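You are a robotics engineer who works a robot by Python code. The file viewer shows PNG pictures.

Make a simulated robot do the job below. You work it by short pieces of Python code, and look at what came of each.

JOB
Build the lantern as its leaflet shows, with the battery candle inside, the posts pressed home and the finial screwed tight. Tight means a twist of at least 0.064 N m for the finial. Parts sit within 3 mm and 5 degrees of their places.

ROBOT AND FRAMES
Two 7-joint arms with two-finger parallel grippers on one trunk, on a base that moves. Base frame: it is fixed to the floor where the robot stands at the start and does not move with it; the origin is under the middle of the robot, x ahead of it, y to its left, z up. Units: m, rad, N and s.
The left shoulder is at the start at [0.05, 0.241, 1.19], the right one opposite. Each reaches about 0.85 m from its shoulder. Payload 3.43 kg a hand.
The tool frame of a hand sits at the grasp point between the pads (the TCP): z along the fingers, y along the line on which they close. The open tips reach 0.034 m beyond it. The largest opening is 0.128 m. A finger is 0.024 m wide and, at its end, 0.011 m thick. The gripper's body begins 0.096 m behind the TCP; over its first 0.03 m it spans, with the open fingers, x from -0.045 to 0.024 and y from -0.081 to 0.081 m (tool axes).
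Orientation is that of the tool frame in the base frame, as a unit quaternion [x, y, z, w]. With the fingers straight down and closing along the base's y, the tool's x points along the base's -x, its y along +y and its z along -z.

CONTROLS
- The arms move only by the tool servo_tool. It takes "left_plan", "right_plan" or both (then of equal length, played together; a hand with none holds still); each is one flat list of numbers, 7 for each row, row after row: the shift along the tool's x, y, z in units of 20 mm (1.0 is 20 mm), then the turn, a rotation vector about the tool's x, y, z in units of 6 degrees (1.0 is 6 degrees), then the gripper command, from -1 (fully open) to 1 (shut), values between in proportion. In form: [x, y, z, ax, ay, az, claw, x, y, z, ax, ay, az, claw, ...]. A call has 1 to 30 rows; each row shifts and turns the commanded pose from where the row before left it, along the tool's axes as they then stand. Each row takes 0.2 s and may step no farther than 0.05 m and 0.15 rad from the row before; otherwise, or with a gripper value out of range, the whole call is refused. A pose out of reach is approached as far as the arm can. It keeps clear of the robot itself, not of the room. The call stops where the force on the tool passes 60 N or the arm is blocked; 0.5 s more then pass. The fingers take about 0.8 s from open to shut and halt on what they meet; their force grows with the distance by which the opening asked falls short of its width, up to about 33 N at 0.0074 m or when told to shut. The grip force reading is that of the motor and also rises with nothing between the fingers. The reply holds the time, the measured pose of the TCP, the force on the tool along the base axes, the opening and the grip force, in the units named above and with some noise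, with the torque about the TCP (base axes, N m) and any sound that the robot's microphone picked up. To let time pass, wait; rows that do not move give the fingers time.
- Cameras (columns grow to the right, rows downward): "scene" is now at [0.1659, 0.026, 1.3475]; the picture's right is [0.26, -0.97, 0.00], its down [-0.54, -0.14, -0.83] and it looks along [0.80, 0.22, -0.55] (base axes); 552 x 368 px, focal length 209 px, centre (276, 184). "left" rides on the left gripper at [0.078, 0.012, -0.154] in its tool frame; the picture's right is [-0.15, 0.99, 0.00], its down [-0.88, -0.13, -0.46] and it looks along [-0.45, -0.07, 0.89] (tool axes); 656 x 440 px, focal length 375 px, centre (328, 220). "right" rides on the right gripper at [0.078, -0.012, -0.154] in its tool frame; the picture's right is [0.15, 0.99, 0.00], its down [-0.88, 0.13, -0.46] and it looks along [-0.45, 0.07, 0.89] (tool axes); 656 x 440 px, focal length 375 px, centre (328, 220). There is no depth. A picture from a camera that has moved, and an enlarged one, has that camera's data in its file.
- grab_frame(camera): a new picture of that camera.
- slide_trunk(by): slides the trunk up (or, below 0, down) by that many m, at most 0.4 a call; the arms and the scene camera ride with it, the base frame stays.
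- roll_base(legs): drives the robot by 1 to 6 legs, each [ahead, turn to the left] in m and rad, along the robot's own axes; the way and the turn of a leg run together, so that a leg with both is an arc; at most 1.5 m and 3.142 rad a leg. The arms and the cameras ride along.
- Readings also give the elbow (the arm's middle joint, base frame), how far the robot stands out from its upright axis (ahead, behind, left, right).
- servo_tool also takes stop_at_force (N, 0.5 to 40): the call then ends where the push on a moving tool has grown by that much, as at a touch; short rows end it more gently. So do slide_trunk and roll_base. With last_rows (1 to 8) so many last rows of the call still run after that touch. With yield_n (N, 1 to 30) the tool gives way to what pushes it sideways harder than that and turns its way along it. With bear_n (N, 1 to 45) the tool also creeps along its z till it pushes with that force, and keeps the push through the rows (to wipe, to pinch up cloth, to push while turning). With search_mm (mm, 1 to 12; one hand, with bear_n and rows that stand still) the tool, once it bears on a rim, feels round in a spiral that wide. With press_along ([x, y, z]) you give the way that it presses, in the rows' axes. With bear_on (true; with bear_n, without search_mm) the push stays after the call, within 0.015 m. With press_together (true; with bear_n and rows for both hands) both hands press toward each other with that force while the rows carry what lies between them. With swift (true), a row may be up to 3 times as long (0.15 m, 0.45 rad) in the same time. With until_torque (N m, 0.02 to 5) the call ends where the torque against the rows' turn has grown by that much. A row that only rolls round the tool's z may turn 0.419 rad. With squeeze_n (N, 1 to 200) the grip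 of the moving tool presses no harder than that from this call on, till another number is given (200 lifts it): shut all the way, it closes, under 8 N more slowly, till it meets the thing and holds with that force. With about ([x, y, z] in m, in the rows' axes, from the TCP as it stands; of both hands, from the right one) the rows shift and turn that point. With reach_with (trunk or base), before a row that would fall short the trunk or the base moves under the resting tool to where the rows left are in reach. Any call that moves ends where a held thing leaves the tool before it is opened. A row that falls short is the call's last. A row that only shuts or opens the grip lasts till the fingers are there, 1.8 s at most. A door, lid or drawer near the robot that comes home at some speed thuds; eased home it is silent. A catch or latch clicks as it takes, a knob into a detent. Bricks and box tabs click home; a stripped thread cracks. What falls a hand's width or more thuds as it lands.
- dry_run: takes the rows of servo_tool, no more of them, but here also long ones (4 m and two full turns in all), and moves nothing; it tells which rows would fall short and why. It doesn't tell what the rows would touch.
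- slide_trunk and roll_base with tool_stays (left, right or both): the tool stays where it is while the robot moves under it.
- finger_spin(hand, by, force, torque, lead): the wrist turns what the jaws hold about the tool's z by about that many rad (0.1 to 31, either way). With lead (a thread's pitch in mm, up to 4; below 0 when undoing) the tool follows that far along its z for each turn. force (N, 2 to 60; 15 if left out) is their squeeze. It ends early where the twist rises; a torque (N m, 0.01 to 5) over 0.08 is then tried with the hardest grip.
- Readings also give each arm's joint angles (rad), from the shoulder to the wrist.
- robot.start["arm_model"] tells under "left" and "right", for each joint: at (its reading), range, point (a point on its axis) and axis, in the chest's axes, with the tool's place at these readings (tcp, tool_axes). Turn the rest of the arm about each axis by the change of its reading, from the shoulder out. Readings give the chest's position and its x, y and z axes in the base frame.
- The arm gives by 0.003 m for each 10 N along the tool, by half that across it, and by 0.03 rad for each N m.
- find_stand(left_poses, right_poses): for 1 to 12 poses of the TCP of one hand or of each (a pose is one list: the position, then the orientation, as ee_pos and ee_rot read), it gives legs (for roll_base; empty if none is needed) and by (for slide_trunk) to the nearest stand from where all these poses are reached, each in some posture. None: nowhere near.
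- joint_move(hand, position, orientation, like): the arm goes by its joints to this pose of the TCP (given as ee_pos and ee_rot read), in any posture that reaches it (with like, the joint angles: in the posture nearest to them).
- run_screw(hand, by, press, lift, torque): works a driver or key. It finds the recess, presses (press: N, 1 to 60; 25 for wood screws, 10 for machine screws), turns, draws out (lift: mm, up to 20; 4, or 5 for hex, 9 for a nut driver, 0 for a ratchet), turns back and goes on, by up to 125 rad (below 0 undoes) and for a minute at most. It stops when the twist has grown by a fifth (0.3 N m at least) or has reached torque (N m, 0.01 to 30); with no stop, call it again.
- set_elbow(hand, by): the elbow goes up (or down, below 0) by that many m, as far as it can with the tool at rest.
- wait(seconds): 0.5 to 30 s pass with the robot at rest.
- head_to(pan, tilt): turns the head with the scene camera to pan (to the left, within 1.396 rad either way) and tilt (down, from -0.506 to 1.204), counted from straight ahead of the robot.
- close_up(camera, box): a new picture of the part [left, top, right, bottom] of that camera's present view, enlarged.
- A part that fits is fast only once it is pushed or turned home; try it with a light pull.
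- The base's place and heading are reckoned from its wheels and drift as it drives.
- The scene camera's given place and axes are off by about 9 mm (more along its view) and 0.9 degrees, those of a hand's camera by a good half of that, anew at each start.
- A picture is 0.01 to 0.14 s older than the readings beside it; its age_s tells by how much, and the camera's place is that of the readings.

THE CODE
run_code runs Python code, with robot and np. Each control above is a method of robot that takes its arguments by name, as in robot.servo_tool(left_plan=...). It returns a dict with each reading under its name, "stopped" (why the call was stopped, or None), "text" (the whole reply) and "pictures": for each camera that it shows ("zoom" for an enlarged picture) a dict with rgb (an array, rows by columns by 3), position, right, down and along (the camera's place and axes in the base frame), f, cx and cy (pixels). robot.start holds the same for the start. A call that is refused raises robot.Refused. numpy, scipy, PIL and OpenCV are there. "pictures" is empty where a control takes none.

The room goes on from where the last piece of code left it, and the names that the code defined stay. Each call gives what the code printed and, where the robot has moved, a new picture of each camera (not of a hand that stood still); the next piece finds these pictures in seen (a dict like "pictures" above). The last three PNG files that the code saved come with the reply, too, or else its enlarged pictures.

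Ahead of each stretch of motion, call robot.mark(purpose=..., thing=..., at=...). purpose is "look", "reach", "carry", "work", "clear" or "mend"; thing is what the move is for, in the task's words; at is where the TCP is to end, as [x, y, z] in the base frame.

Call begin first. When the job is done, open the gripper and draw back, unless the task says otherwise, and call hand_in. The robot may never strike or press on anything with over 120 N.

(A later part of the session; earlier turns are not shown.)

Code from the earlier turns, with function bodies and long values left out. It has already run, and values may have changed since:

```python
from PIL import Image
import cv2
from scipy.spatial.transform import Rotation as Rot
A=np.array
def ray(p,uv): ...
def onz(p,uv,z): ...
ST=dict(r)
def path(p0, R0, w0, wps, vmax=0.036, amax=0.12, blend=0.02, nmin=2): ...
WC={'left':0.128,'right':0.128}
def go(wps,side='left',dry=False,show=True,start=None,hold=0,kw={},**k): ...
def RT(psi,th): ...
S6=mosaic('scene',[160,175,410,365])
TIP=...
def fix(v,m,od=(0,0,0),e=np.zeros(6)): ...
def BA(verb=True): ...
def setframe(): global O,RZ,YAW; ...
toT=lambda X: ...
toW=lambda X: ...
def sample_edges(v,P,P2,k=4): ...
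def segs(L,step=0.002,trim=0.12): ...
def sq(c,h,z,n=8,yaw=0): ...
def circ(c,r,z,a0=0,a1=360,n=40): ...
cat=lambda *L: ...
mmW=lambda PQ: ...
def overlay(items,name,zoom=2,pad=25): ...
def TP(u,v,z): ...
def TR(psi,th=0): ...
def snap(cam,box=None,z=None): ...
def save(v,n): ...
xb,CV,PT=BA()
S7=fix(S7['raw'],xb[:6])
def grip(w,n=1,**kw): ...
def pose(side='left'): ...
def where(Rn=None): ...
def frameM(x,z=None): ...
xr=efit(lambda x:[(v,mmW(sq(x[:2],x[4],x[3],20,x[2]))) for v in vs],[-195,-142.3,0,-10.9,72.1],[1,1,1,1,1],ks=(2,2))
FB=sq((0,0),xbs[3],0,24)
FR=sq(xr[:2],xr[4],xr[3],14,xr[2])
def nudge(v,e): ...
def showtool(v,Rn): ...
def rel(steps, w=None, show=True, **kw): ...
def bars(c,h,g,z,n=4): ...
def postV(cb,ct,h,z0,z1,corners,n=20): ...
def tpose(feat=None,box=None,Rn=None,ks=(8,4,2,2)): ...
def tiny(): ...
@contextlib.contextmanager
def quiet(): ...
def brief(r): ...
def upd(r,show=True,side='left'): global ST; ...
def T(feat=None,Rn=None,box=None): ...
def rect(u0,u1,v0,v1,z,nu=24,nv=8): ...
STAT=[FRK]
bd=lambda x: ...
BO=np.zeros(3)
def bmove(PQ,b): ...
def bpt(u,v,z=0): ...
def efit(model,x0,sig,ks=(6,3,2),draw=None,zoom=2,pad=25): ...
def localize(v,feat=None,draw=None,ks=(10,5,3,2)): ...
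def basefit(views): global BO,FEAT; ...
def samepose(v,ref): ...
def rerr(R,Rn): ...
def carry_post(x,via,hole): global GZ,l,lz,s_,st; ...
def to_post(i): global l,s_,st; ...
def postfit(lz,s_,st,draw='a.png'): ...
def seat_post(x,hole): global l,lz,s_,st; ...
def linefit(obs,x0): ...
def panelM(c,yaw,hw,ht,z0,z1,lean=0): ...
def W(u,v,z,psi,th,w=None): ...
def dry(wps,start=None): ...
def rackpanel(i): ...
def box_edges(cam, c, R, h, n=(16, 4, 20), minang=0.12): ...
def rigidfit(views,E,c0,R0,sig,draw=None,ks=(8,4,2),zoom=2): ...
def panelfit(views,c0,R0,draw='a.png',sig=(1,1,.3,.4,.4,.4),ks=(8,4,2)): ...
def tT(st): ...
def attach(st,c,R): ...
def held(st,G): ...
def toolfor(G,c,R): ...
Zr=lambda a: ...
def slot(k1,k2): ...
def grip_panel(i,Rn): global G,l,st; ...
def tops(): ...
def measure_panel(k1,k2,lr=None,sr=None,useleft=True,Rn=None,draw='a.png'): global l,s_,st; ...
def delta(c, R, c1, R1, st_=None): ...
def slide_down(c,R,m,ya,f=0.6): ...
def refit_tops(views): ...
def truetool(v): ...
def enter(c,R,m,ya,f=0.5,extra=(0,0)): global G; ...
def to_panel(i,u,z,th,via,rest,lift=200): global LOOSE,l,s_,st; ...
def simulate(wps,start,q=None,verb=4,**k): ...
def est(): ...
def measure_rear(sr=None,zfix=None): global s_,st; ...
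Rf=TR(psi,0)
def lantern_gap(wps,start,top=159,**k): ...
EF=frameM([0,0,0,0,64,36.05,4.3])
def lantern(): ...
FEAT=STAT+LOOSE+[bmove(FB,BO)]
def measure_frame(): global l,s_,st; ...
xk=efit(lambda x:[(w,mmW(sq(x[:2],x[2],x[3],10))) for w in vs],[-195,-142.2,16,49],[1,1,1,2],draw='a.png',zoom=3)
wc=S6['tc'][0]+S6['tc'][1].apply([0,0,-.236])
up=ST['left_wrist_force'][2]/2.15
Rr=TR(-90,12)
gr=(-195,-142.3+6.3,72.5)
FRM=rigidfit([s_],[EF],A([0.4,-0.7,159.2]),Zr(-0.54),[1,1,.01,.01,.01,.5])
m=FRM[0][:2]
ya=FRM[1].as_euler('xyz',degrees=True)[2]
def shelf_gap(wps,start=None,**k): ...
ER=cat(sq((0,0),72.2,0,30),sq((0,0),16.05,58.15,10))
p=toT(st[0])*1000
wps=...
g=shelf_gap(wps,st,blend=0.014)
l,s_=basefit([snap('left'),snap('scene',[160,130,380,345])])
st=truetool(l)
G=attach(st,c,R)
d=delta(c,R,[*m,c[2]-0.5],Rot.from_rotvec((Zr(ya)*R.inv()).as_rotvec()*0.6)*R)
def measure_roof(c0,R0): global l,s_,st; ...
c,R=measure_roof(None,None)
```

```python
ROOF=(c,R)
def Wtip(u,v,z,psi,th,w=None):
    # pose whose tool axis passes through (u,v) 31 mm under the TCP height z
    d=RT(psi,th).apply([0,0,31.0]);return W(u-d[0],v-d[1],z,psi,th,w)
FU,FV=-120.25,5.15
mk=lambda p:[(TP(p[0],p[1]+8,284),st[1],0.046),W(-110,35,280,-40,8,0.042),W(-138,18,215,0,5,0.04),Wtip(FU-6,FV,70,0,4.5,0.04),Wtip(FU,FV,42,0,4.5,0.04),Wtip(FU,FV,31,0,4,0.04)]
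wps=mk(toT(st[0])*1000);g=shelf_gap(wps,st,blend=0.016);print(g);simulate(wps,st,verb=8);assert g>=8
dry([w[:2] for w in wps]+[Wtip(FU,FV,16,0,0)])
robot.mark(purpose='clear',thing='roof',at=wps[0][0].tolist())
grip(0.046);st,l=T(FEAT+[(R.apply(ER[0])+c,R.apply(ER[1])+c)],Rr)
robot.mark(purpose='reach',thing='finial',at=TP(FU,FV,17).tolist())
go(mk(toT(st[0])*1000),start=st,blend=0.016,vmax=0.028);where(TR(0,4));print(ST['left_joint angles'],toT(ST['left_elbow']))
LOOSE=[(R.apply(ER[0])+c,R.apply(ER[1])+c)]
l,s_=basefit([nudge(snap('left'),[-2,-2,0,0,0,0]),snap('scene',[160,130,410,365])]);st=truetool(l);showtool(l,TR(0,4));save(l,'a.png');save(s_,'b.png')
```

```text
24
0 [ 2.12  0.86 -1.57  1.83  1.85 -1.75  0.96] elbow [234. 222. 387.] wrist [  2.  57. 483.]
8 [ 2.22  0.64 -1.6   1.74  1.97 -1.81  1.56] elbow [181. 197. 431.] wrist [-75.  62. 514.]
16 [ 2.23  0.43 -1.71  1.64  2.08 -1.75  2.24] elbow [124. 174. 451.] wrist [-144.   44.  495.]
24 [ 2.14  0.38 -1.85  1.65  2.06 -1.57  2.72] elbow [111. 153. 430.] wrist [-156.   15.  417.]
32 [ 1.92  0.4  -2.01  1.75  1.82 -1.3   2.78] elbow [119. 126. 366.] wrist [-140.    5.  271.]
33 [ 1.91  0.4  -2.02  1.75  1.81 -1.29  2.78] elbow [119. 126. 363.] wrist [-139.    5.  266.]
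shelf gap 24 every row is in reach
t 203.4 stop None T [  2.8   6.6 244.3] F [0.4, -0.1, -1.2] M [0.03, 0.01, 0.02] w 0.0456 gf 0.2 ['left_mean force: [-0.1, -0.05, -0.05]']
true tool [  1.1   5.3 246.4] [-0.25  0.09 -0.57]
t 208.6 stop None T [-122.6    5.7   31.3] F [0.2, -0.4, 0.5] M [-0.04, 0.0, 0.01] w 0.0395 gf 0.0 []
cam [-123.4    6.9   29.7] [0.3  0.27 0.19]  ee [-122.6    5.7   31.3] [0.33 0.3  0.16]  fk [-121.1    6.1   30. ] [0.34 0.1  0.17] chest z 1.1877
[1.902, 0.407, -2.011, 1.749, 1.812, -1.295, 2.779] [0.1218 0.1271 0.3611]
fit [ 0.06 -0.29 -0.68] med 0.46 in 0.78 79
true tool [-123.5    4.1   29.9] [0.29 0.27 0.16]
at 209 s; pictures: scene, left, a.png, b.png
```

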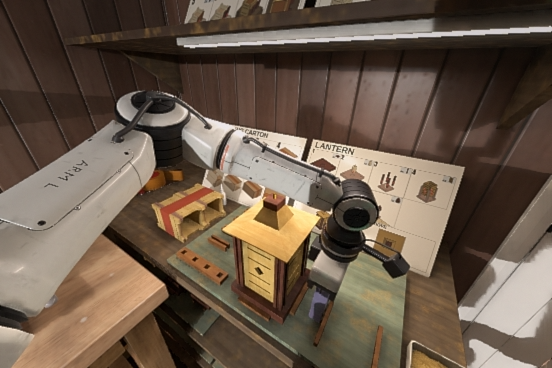

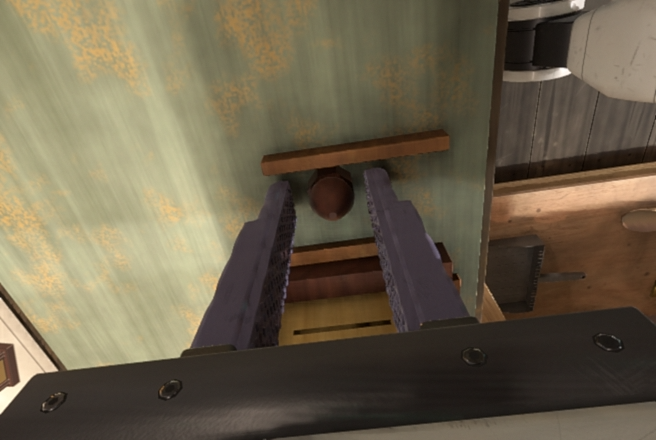

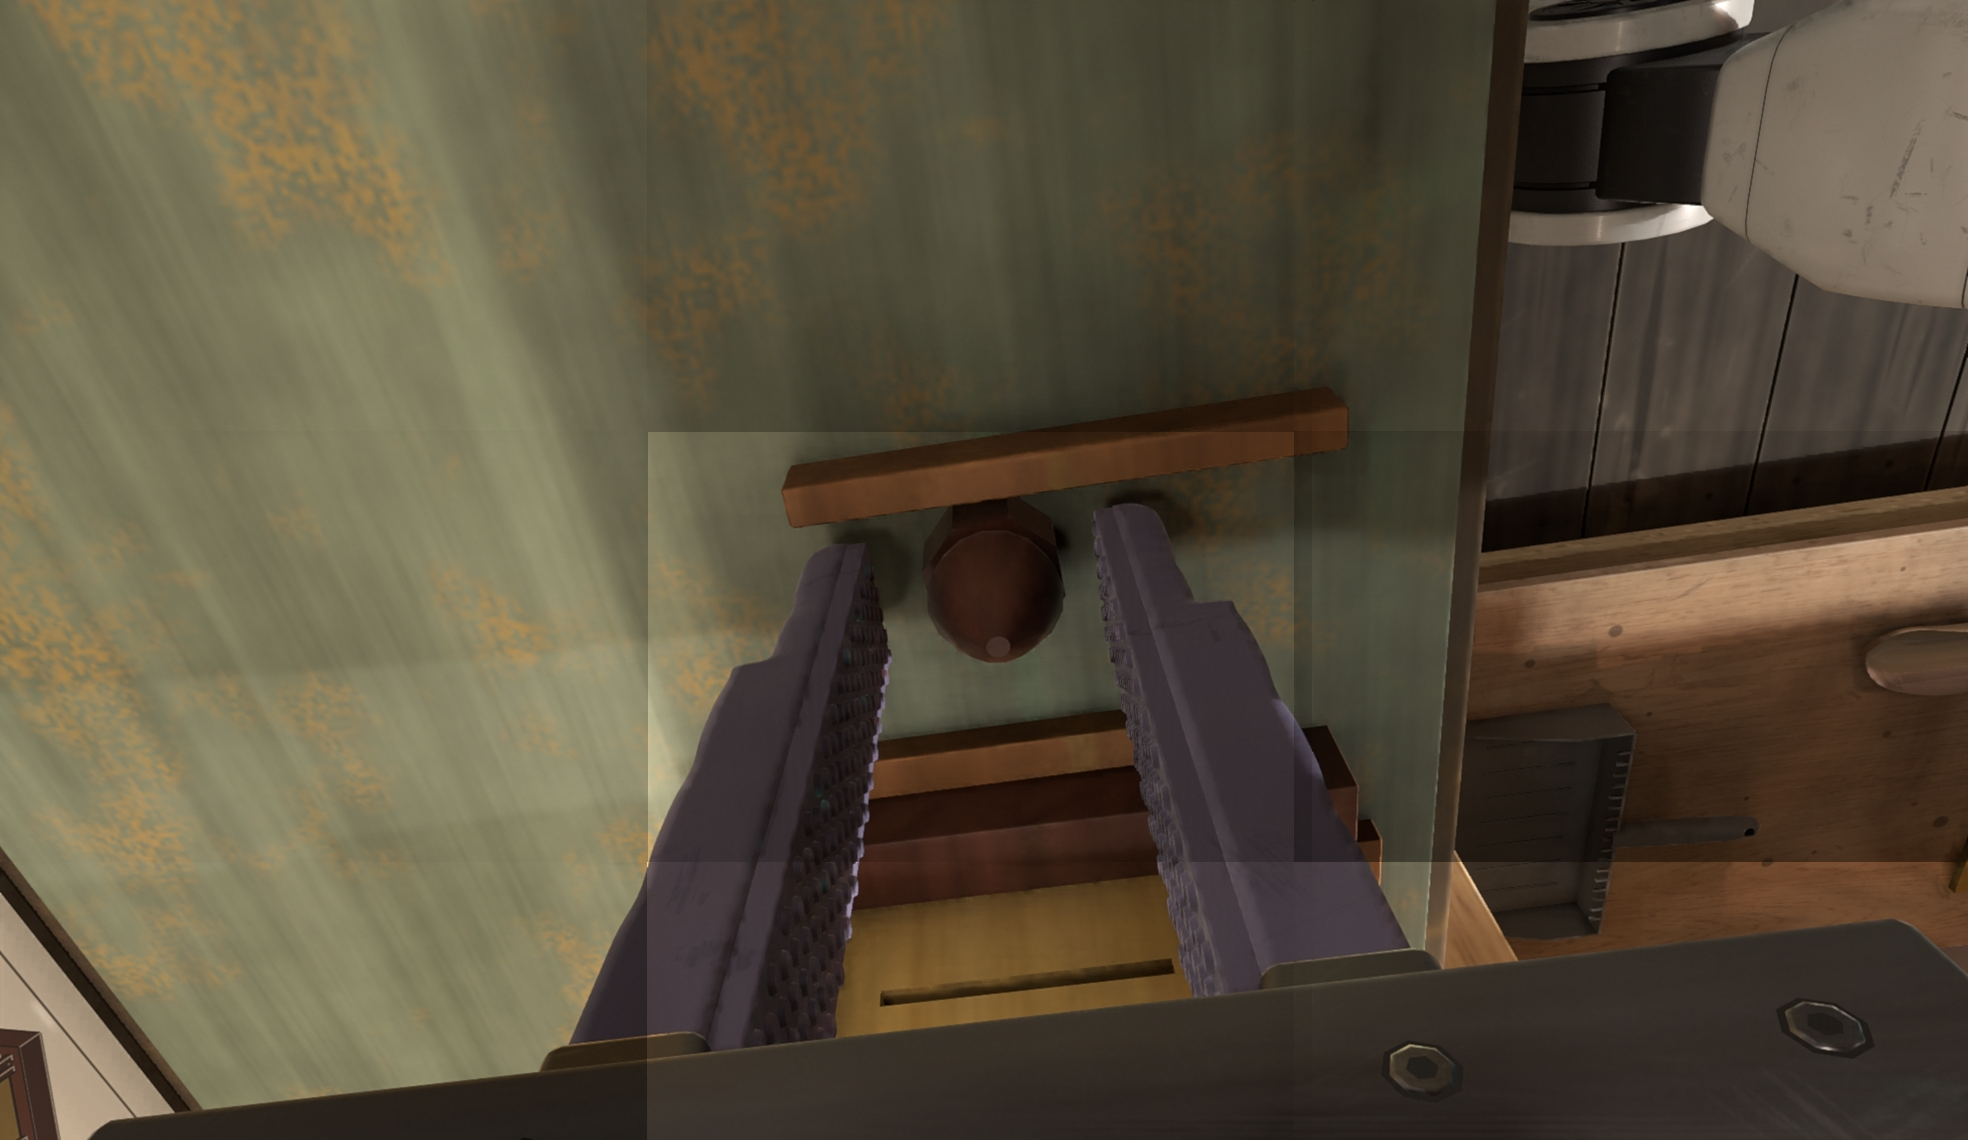

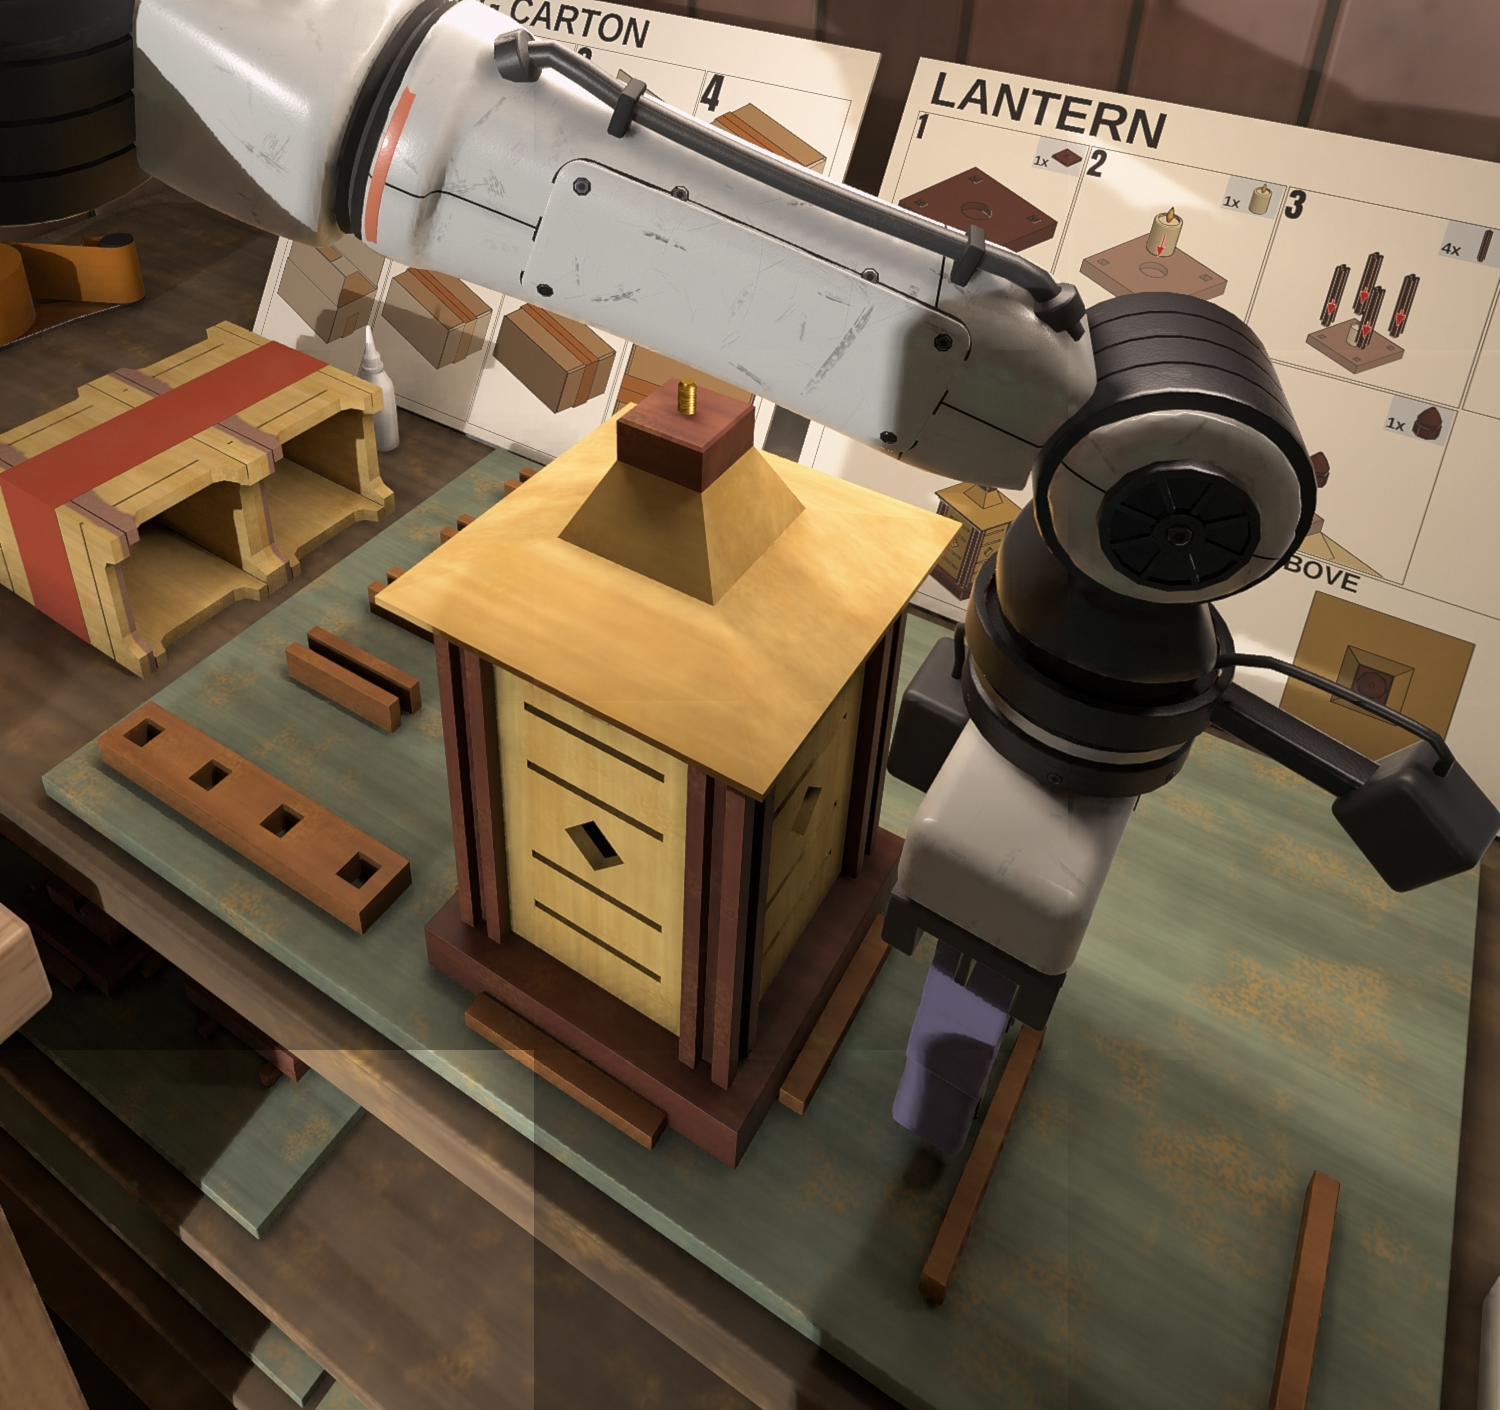

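```python
for uv,yy in [((903,697),.018),((888,760),.018),((945,637),-.018)]:
    o,d=ray(s_,uv);o=st[1].inv().apply(o-st[0]);d=st[1].inv().apply(d);print(np.round((o+d*(yy-o[1])/d[1])*1000,1))
print('tip',toT(onz(l,(998,646),O[2]+0.0141))*1000)
c,R=rigidfit([s_],[ER],*ROOF,[.5,.5,.05,.05,.05,.3]);print(c);ROOF=(c,R)
# where the tool axis lies in the hand picture, from the pad corners
def toolcam(v):
    p,R=truetool(v);d=dict(v);d.update(position=R.inv().apply(A(v['position'])-p),**{k:R.inv().apply(v[k]) for k in('right','down','along')});return d
tc=toolcam(CV['L6'])
for k,uv in TIP['L6'].items():
    o,d=ray(tc,A(uv)+.5);print(k,np.round((o+d*(k[1]*.0639-o[1])/d[1])*1000,1),np.round((o+d*(k[1]*.0647-o[1])/d[1])*1000,1))
tiny()
```

```text
[ -43.2   18.  -134. ]
[ -43.3   18.  -107.2]
[ -43.5  -18.  -129.4]
tip [-120.3621    5.1097   14.1   ]
fit [-0.04 -0.06 -0.01  0.01  0.   -0.05] med 0.12 in 0.96 155
[  0.8595  -0.9376 162.7733]
(1, -1) [ 12.7 -63.9  34. ] [ 12.  -64.7  36. ]
(-1, -1) [-10.1 -63.9  33.8] [-11.1 -64.7  35.8]
(1, 1) [12.6 63.9 32.9] [11.5 64.7 35.7]
(-1, 1) [-9.9 63.9 33.2] [-11.2  64.7  35.9]
at 209 s; pictures: z.png
```

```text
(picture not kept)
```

```python
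robot.mark(purpose='reach',thing='finial',at=TP(FU,FV,17).tolist())
go([Wtip(FU+.4,FV,21,0,3,0.036),Wtip(FU+.4,FV,17,0,0.2,0.034)],start=st,blend=0.002,vmax=0.005,amax=0.03);where(TR(0,0))
l=localize(nudge(snap('left'),[-1,-2,0,0,0,0]));st=truetool(l);showtool(l,TR(0,0))
def tipfit(l,guess,z,draw=None): return efit(lambda x:[(l,mmW(circ(x[:2],x[2],z,n=30)))],[guess[0],guess[1],2.0],[2,2,.1],ks=(8,4,2),draw=draw,zoom=3,pad=90)
x=tipfit(l,(FU,FV),14.1,'a.png');print('finial minus tool',x[:2]-toT(st[0])[:2]*1000)
save(snap('scene',[260,200,370,345]),'b.png')
```

```text
t 210.0 stop None T [-118.2    6.6   17.5] F [0.9, -0.4, -0.5] M [0.0, 0.02, 0.0] w 0.0354 gf 0.1 []
cam [-119.5    7.6   18.8] [-0.05 -0.39 -0.43]  ee [-118.2    6.6   17.5] [-0.03 -0.46 -0.32]  fk [-117.7    7.2   18.3] [-0.01 -0.42 -0.37] chest z 1.1877
fit [-0.25 -0.34 -0.65 -0.    0.02 -0.01] med 0.56 in 0.59 92
true tool [-119.7    5.4   18.2] [-0.05 -0.36 -0.44]
fit [-120.25    4.81    2.  ] med 0.08 in 1.0 30
finial minus tool [-0.576  -0.5932]
at 210 s; pictures: scene, left, a.png, b.png
```

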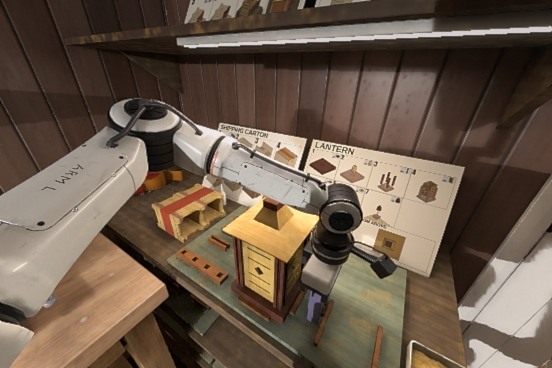

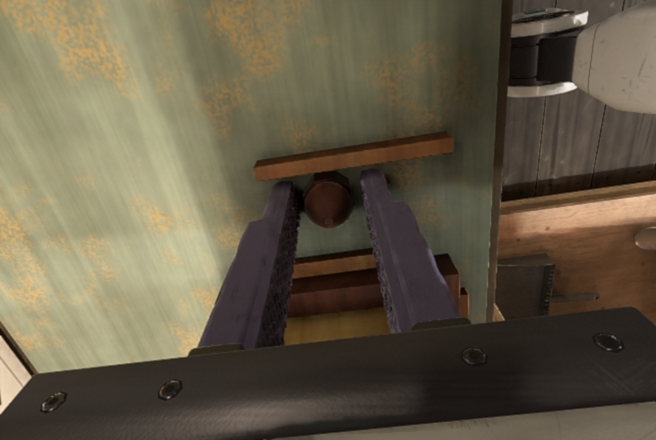

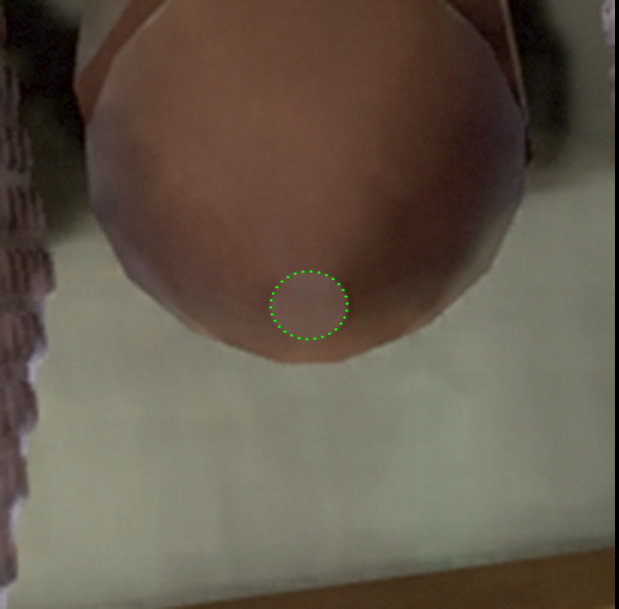

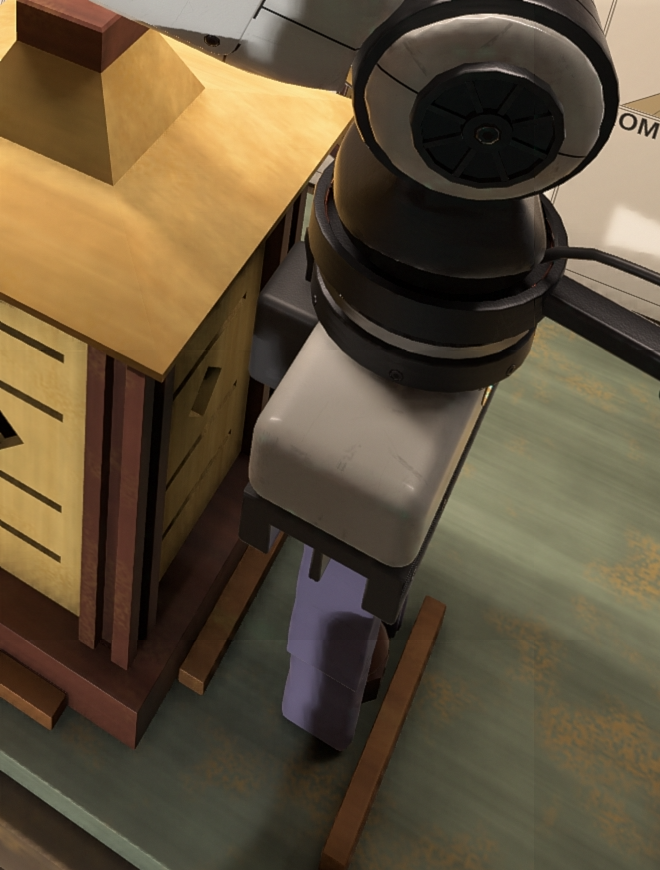

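```python
stp=(toW(A([-123.5,4.1,29.9])/1000),Rot.from_rotvec(RZ.apply(np.radians([.29,.27,.16])))*TR(0,4))
for uv,yy in [((1440,735),-.002),((1420,722),-.002),((1497,860),.028),((1400,890),.028),((1333,820),.026),((1400,720),.012),((1250,658),.005)]:
    o,d=ray(s_,uv);o=stp[1].inv().apply(o-stp[0]);d=stp[1].inv().apply(d);print(uv,np.round((o+d*(yy-o[1])/d[1])*1000,1))
grip(0);assert 0.021<ST['left_gripper_width']<0.028
l=localize(nudge(snap('left'),[-1,-2,0,0,0,0]));st=truetool(l);showtool(l,TR(0,0))
x=tipfit(l,(FU,FV),14.1);G=attach(st,A([x[0],x[1],-22.1]),Zr(0));print(G[0])
SU,SV=(ROOF[0]+ROOF[1].apply([0,0,69.5]))[:2];ZB=ROOF[0][2]+58.15;print(SU,SV,ZB)
wps=[Wtip(FU+.4,FV,21,0,3),Wtip(FU,FV,42,0,4.5),Wtip(FU-6,FV+3,70,0,4.5),W(-130,25,225,0,3),W(-75,22,286,0,1),W(-15,9,288,0,0),W(SU,SV+2.5,285,0,0),W(SU,SV+1.5,278,0,0)]
g=shelf_gap(wps,st,blend=0.008);print('gap',g);assert g>=7
robot.mark(purpose='carry',thing='finial',at=TP(SU,SV,272).tolist())
go(wps,start=st,blend=0.008,vmax=0.022,amax=0.04);where(TR(0,0));print(ST['left_joint angles'],toT(ST['left_elbow']))
print([ln for ln in ST['text'].split('\n') if 'allow' in ln])
lr=snap('left');sr=snap('scene',[160,130,380,345]);save(lr,'a.png');save(snap('scene',[100,0,400,300],4),'b.png')
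```

```text
(1440, 735) [  81.9   -2.  -182.2]
(1420, 722) [  77.    -2.  -183.5]
(1497, 860) [  96.3   28.  -179.5]
(1400, 890) [  83.5   28.  -158.7]
(1333, 820) [  65.5   26.  -168. ]
(1400, 720) [  70.7   12.  -192.6]
(1250, 658) [  37.1    5.  -186.9]
t 210.8 stop None T [-118.2    6.7   17.5] F [0.0, 0.6, -0.5] M [0.0, 0.02, -0.01] w 0.0244 gf 33.1 ['left_mean force: [0.32, -0.08, 0.0]']
fit [-0.15 -0.27 -0.68 -0.    0.02 -0.01] med 0.58 in 0.56 84
true tool [-119.6    5.7   18.1] [-0.04 -0.34 -0.46]
fit [-119.95    5.46    2.  ] med 0.13 in 0.97 30
[ 0.5735 -0.1791 40.1881]
0.7726074500518675 -0.9389033660996189 220.92334040850827
gap 8
t 215.3 stop None T [  2.    3.  278.4] F [0.3, -0.5, -0.4] M [-0.02, -0.02, 0.01] w 0.0244 gf 32.7 []
cam [  3.2   3.4 277.5] [-0.08 -0.42  0.31]  ee [  2.    3.  278.4] [-0.03 -0.46  0.26]  fk [  2.1   3.  278.1] [-0.03 -0.47  0.27] chest z 1.1879
[2.255, 0.707, -1.778, 1.545, 2.077, -1.834, 2.395] [0.1958 0.2118 0.4263]
["left joints allow a turn about the tool's z of: [5.411, -0.698]"]
at 215 s; pictures: scene, left, a.png, b.png
```

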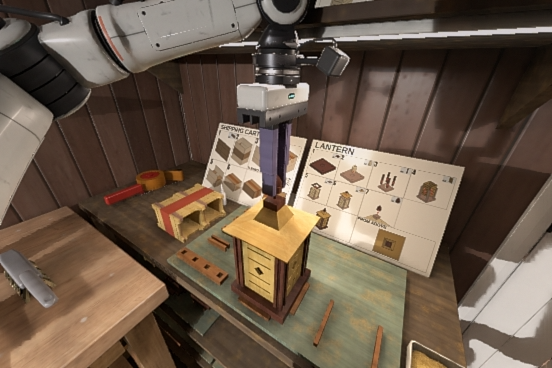

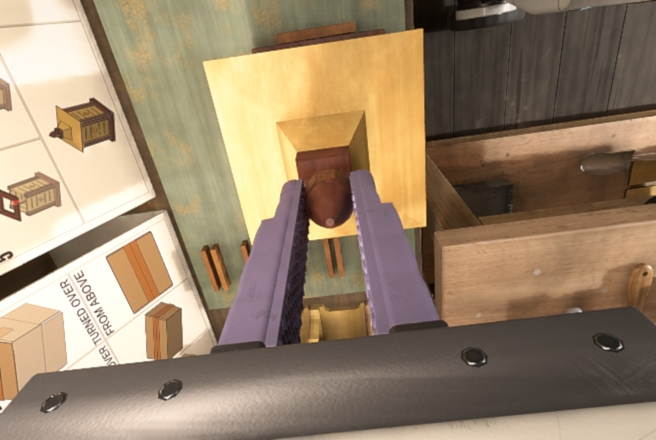

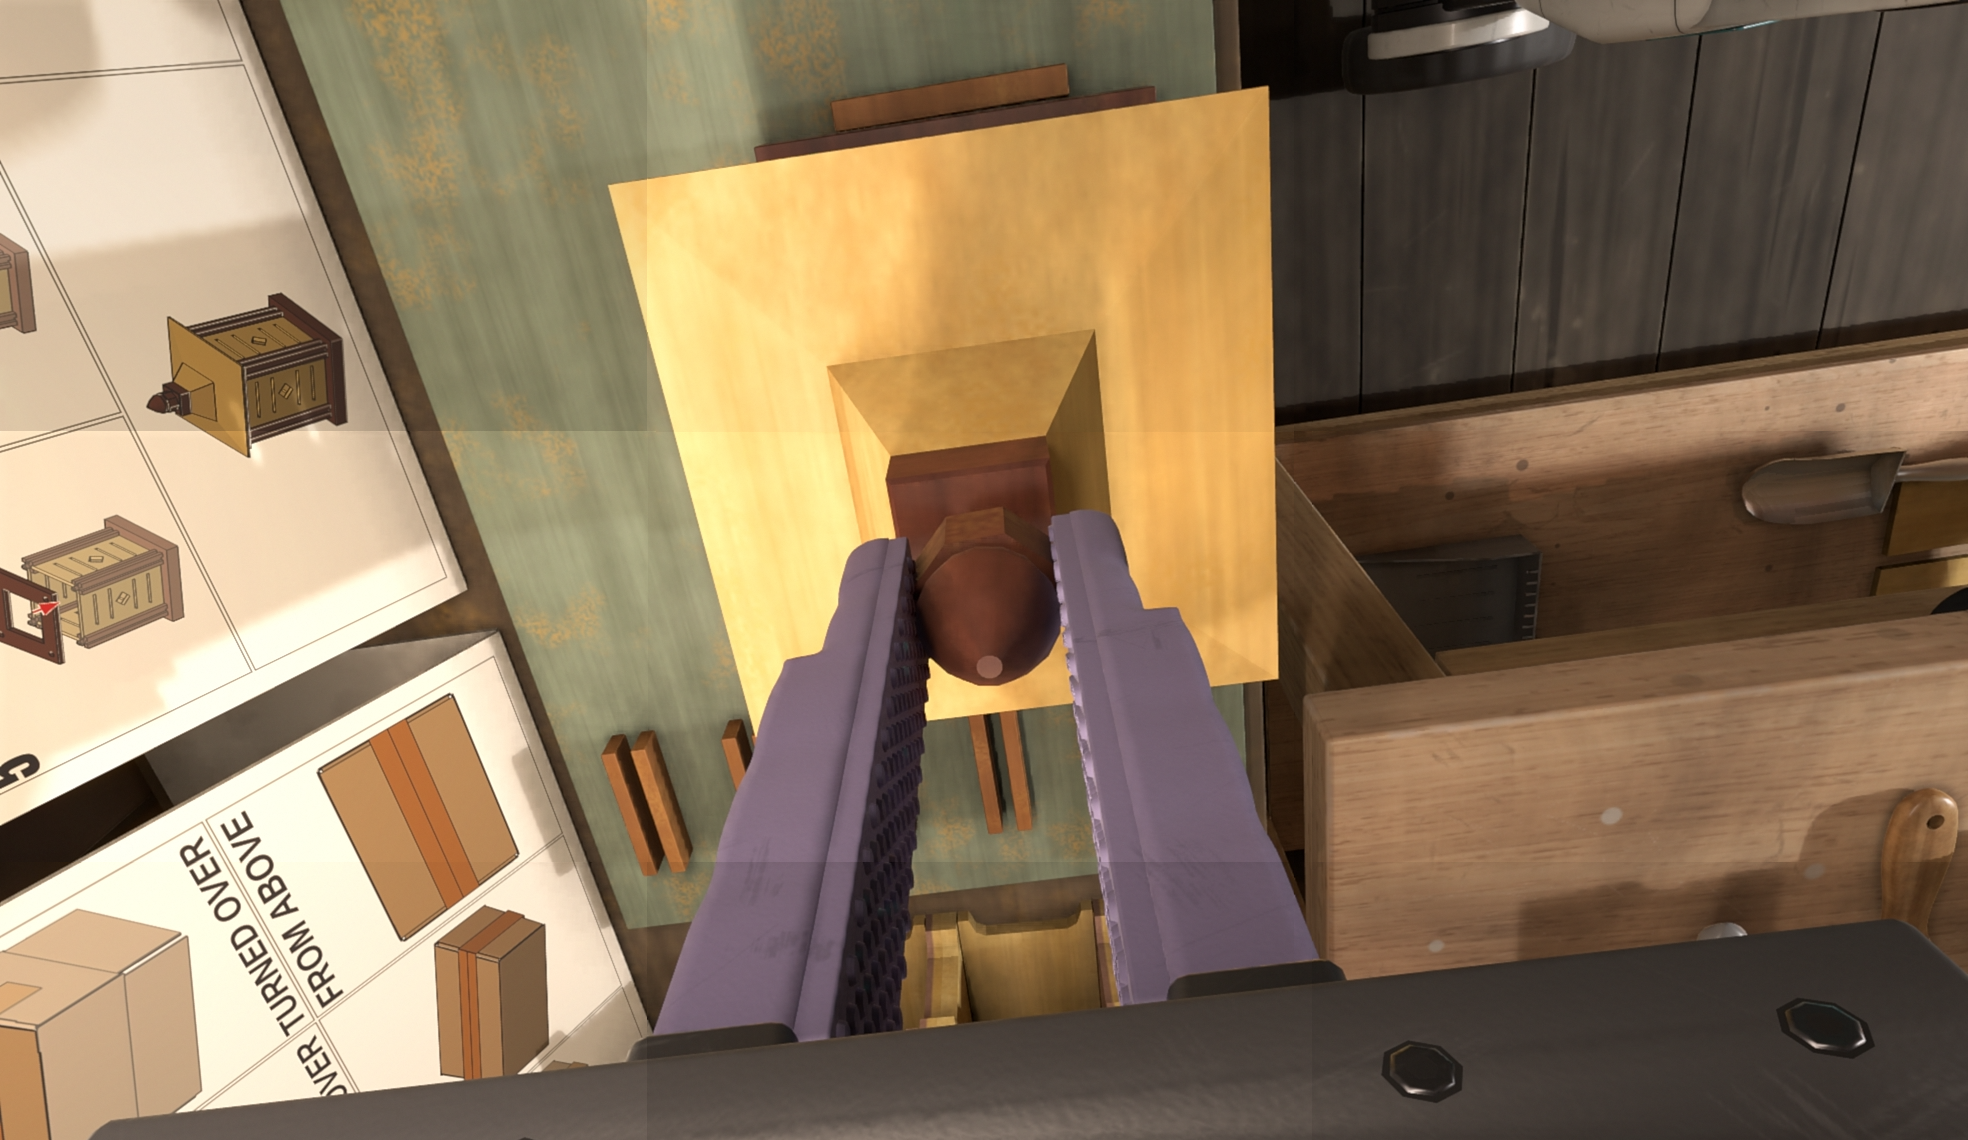

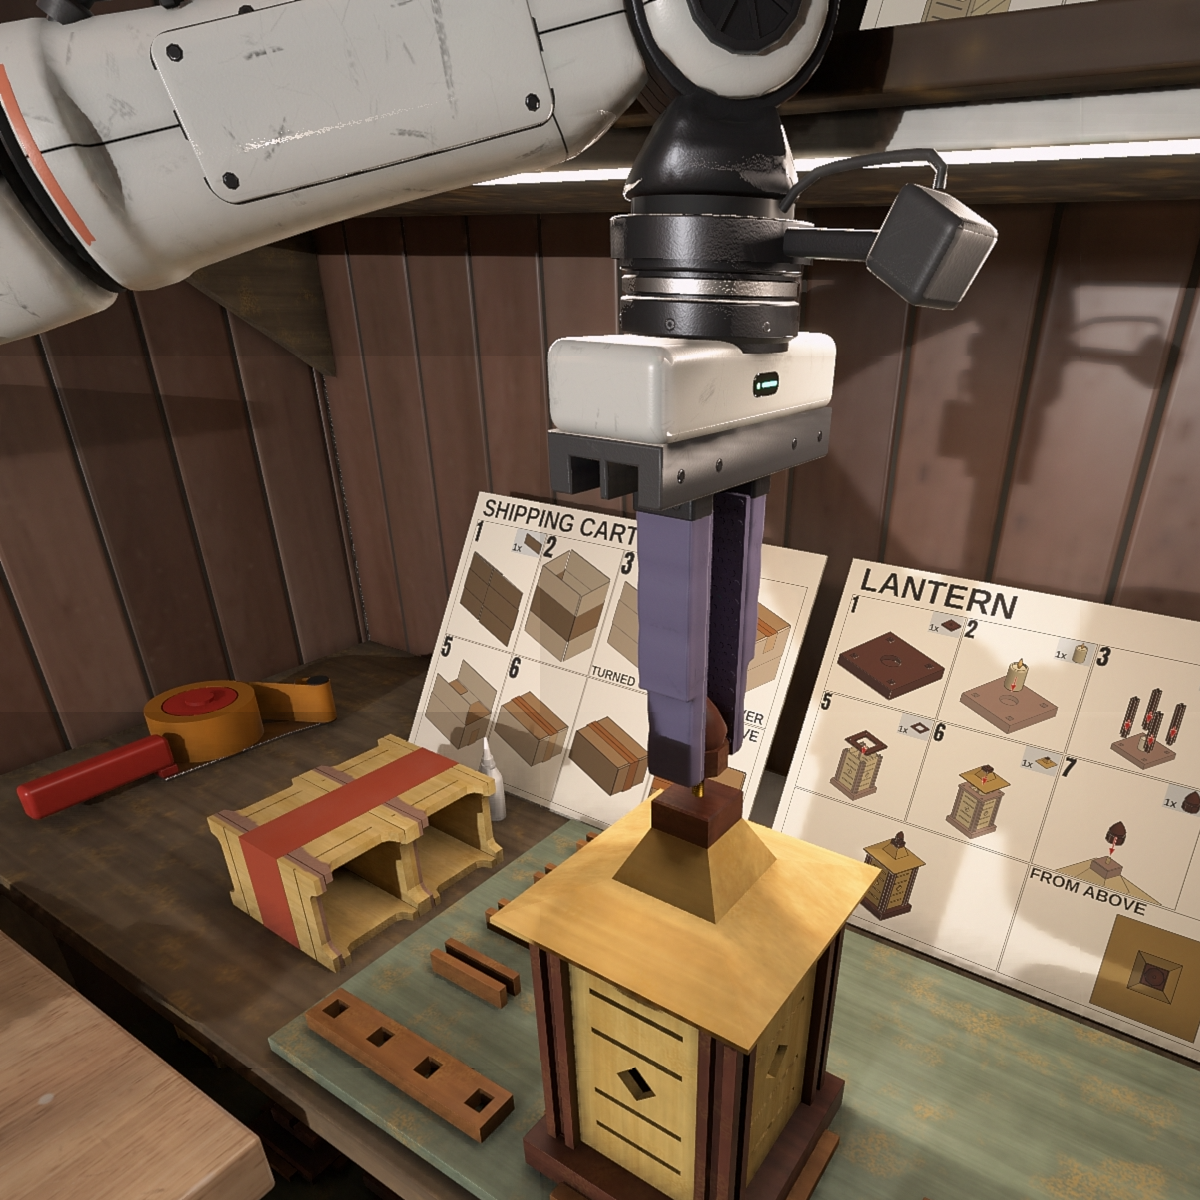

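```python
def rooffeat(): return (ROOF[1].apply(ER[0])+ROOF[0],ROOF[1].apply(ER[1])+ROOF[0])
def loc_roof(lr=None,show=True):
    global l,st
    with quiet(): l=localize(nudge(lr or snap('left'),[-1,-2,0,0,0,0]),[rooffeat()]*2+STAT,ks=(14,8,4,2,2))
    st=truetool(l);p,R=tT(st);zz=R.apply([0,0,1]);xx=-R.apply([1,0,0])
    if show: print('tool',np.round(p,2),'axis at finial',np.round((p+zz*33)[:2]-[SU,SV],2),'lean deg',np.round(np.degrees(-zz[:2]),2),'psi',round(np.degrees(np.arctan2(xx[1],xx[0])),1))
loc_roof(lr);c,R=held(st,G);print('finial bottom',c,R.as_euler('xyz',degrees=True))
t=c+R.apply([0,0,36.2]);x=tipfit(l,t[:2],t[2]);print(t)
d=A([SU,SV])-c[:2];assert np.abs(d).max()<4
r=rel([(d[0],d[1],-1.5),(0,0,-1.5)]);loc_roof();c,R=held(st,G);print('finial bottom',c)
d=A([SU,SV])-c[:2];assert np.abs(d).max()<2
r=rel([(d[0],d[1],-0.8)]+[(0,0,-1)]*8,stop_at_force=3);loc_roof();c,R=held(st,G);print('finial bottom',c,'over block',c[2]-ZB)
z=snap('scene',[255,170,300,215]);Image.fromarray(cv2.resize(z['rgb'],None,fx=3,fy=3,interpolation=cv2.INTER_CUBIC)).save('b.png')
```

```text
tool [  0.57   1.11 278.33] axis at finial [0.05 1.99] lean deg [-0.44  0.1 ] psi 0.2
finial bottom [  0.3082   0.8596 238.1367] [-0.0561 -0.1001  0.7036]
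fit [0.25 0.88 2.02] med 0.05 in 1.0 30
[  0.2446   0.8943 274.3366]
t 216.0 stop None T [  3.3   0.8 274.7] F [-0.4, 0.5, 0.1] M [0.03, 0.02, 0.01] w 0.0244 gf 33.3 []
tool [  1.13  -1.01 275.69] axis at finial [ 0.62 -0.11] lean deg [-0.46  0.08] psi 0.2
finial bottom [  0.8821  -1.2417 235.5027]
t 217.9 stop stopped in row 7 (left hand): the force on the tool changed by as much as was asked; the commanded pose now lies on the row's line, as far along as the tool got T [  3.8   2.5 270.6] F [1.0, 0.0, 0.3] M [0.02, 0.01, 0.0] w 0.0244 gf 33.1 []
tool [  0.96  -0.18 271.39] axis at finial [0.43 0.69] lean deg [-0.42  0.11] psi 0.2
finial bottom [  0.6853  -0.4397 231.1943] over block 10.270977168414987
at 218 s; pictures: scene, left, b.png
```

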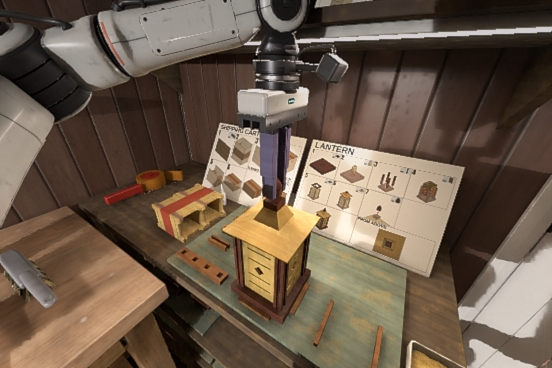

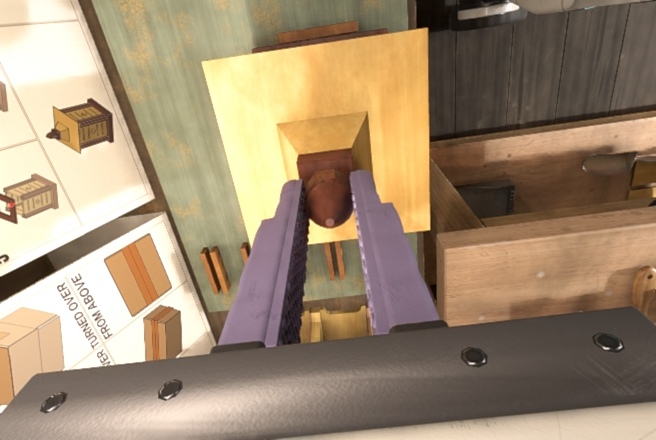

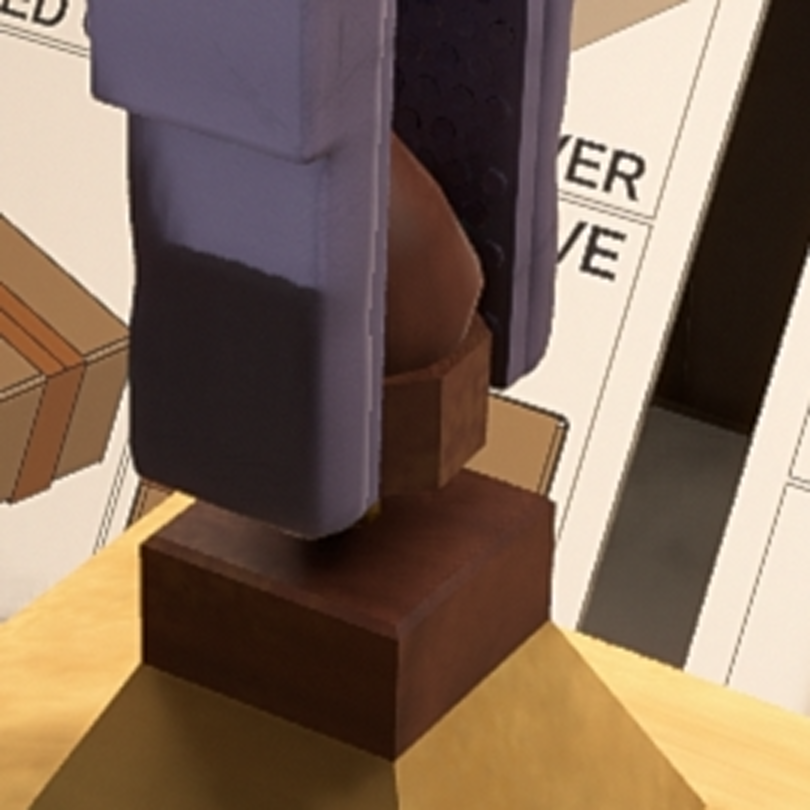

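```python
import inspect
print({k:(v if k not in('pictures',) else None) for k,v in ST.items()})
print(WC)
l=snap('left'); save(l,'a.png')
s=snap('scene',[255,170,300,215],None) if False else None
```

```text
{'stopped': "stopped in row 7 (left hand): the force on the tool changed by as much as was asked; the commanded pose now lies on the row's line, as far along as the tool got", 'text': "clock: 217.9\nleft_ee_pos: [0.7735, 0.2276, 1.1841]\nleft_ee_rot: [-0.068, 0.998, 0.0, 0.003]\nleft_wrist_force: [1.0, 0.0, 0.3]\nleft_moment: [0.02, 0.01, 0.0]\nleft_gripper_width: 0.0244\nleft_grasp_force: 33.1\nleft_joint angles: [2.244, 0.716, -1.78, 1.559, 2.066, -1.82, 2.398]\nleft_elbow: [0.9421, 0.4606, 1.3345]\nright_ee_pos: [0.3228, 0.3955, 0.5495]\nright_ee_rot: [0.647, 0.763, -0.001, 0.0]\nright_wrist_force: [0.3, -0.3, -0.3]\nright_moment: [-0.06, 0.03, 0.02]\nright_gripper_width: 0.0208\nright_grasp_force: 0.1\nright_joint angles: [-0.408, 0.145, -0.295, 1.686, 0.01, -1.257, 0.319]\nright_elbow: [0.1902, 0.6421, 0.8968]\nleft joints allow a turn about the tool's z of: [5.411, -0.698]\ntrunk travel left (down, up): [-0.359, 0.042]\nrobot x, y, heading: [0.4796, 0.6325, -1.409]\nstands out: [0.515, 0.28, 0.498, 0.337]\nchest position: [0.4779, 0.6339, 1.1879]\nchest axes: [[0.1606, -0.987, 0.0], [0.987, 0.1606, -0.0001], [0.0001, 0.0, 1.0]]\nhead pan, tilt: [0.52, 0.501]\nstopped in row 7 (left hand): the force on the tool changed by as much as was asked; the commanded pose now lies on the row's line, as far along as the tool got", 'clock': 217.9, 'left_ee_pos': [0.7735, 0.2276, 1.1841], 'left_ee_rot': [-0.068, 0.998, 0.0, 0.003], 'left_wrist_force': [1.0, 0.0, 0.3], 'left_moment': [0.02, 0.01, 0.0], 'left_gripper_width': 0.0244, 'left_grasp_force': 33.1, 'left_joint angles':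 [2.244, 0.716, -1.78, 1.559, 2.066, -1.82, 2.398], 'left_elbow': [0.9421, 0.4606, 1.3345], 'right_ee_pos': [0.3228, 0.3955, 0.5495], 'right_ee_rot': [0.647, 0.763, -0.001, 0.0], 'right_wrist_force': [0.3, -0.3, -0.3], 'right_moment': [-0.06, 0.03, 0.02], 'right_gripper_width': 0.0208, 'right_grasp_force': 0.1, 'right_joint angles': [-0.408, 0.145, -0.295, 1.686, 0.01, -1.257, 0.319], 'right_elbow': [0.1902, 0.6421, 0.8968], "left joints allow a turn about the tool's z of": [5.411, -0.698], 'trunk travel left (down, up)': [-0.359, 0.042], 'robot x, y, heading': [0.4796, 0.6325, -1.409], 'stands out': [0.515, 0.28, 0.498, 0.337], 'chest position': [0.4779, 0.6339, 1.1879], 'chest axes': [[0.1606, -0.987, 0.0], [0.987, 0.1606, -0.0001], [0.0001, 0.0, 1.0]], 'head pan, tilt': [0.52, 0.501], 'stopped in row 7 (left hand)': "the force on the tool changed by as much as was asked; the commanded pose now lies on the row's line, as far along as the tool got", 'pictures': None}
{'left': 0, 'right': 0.02}
at 218 s; pictures: a.png
```

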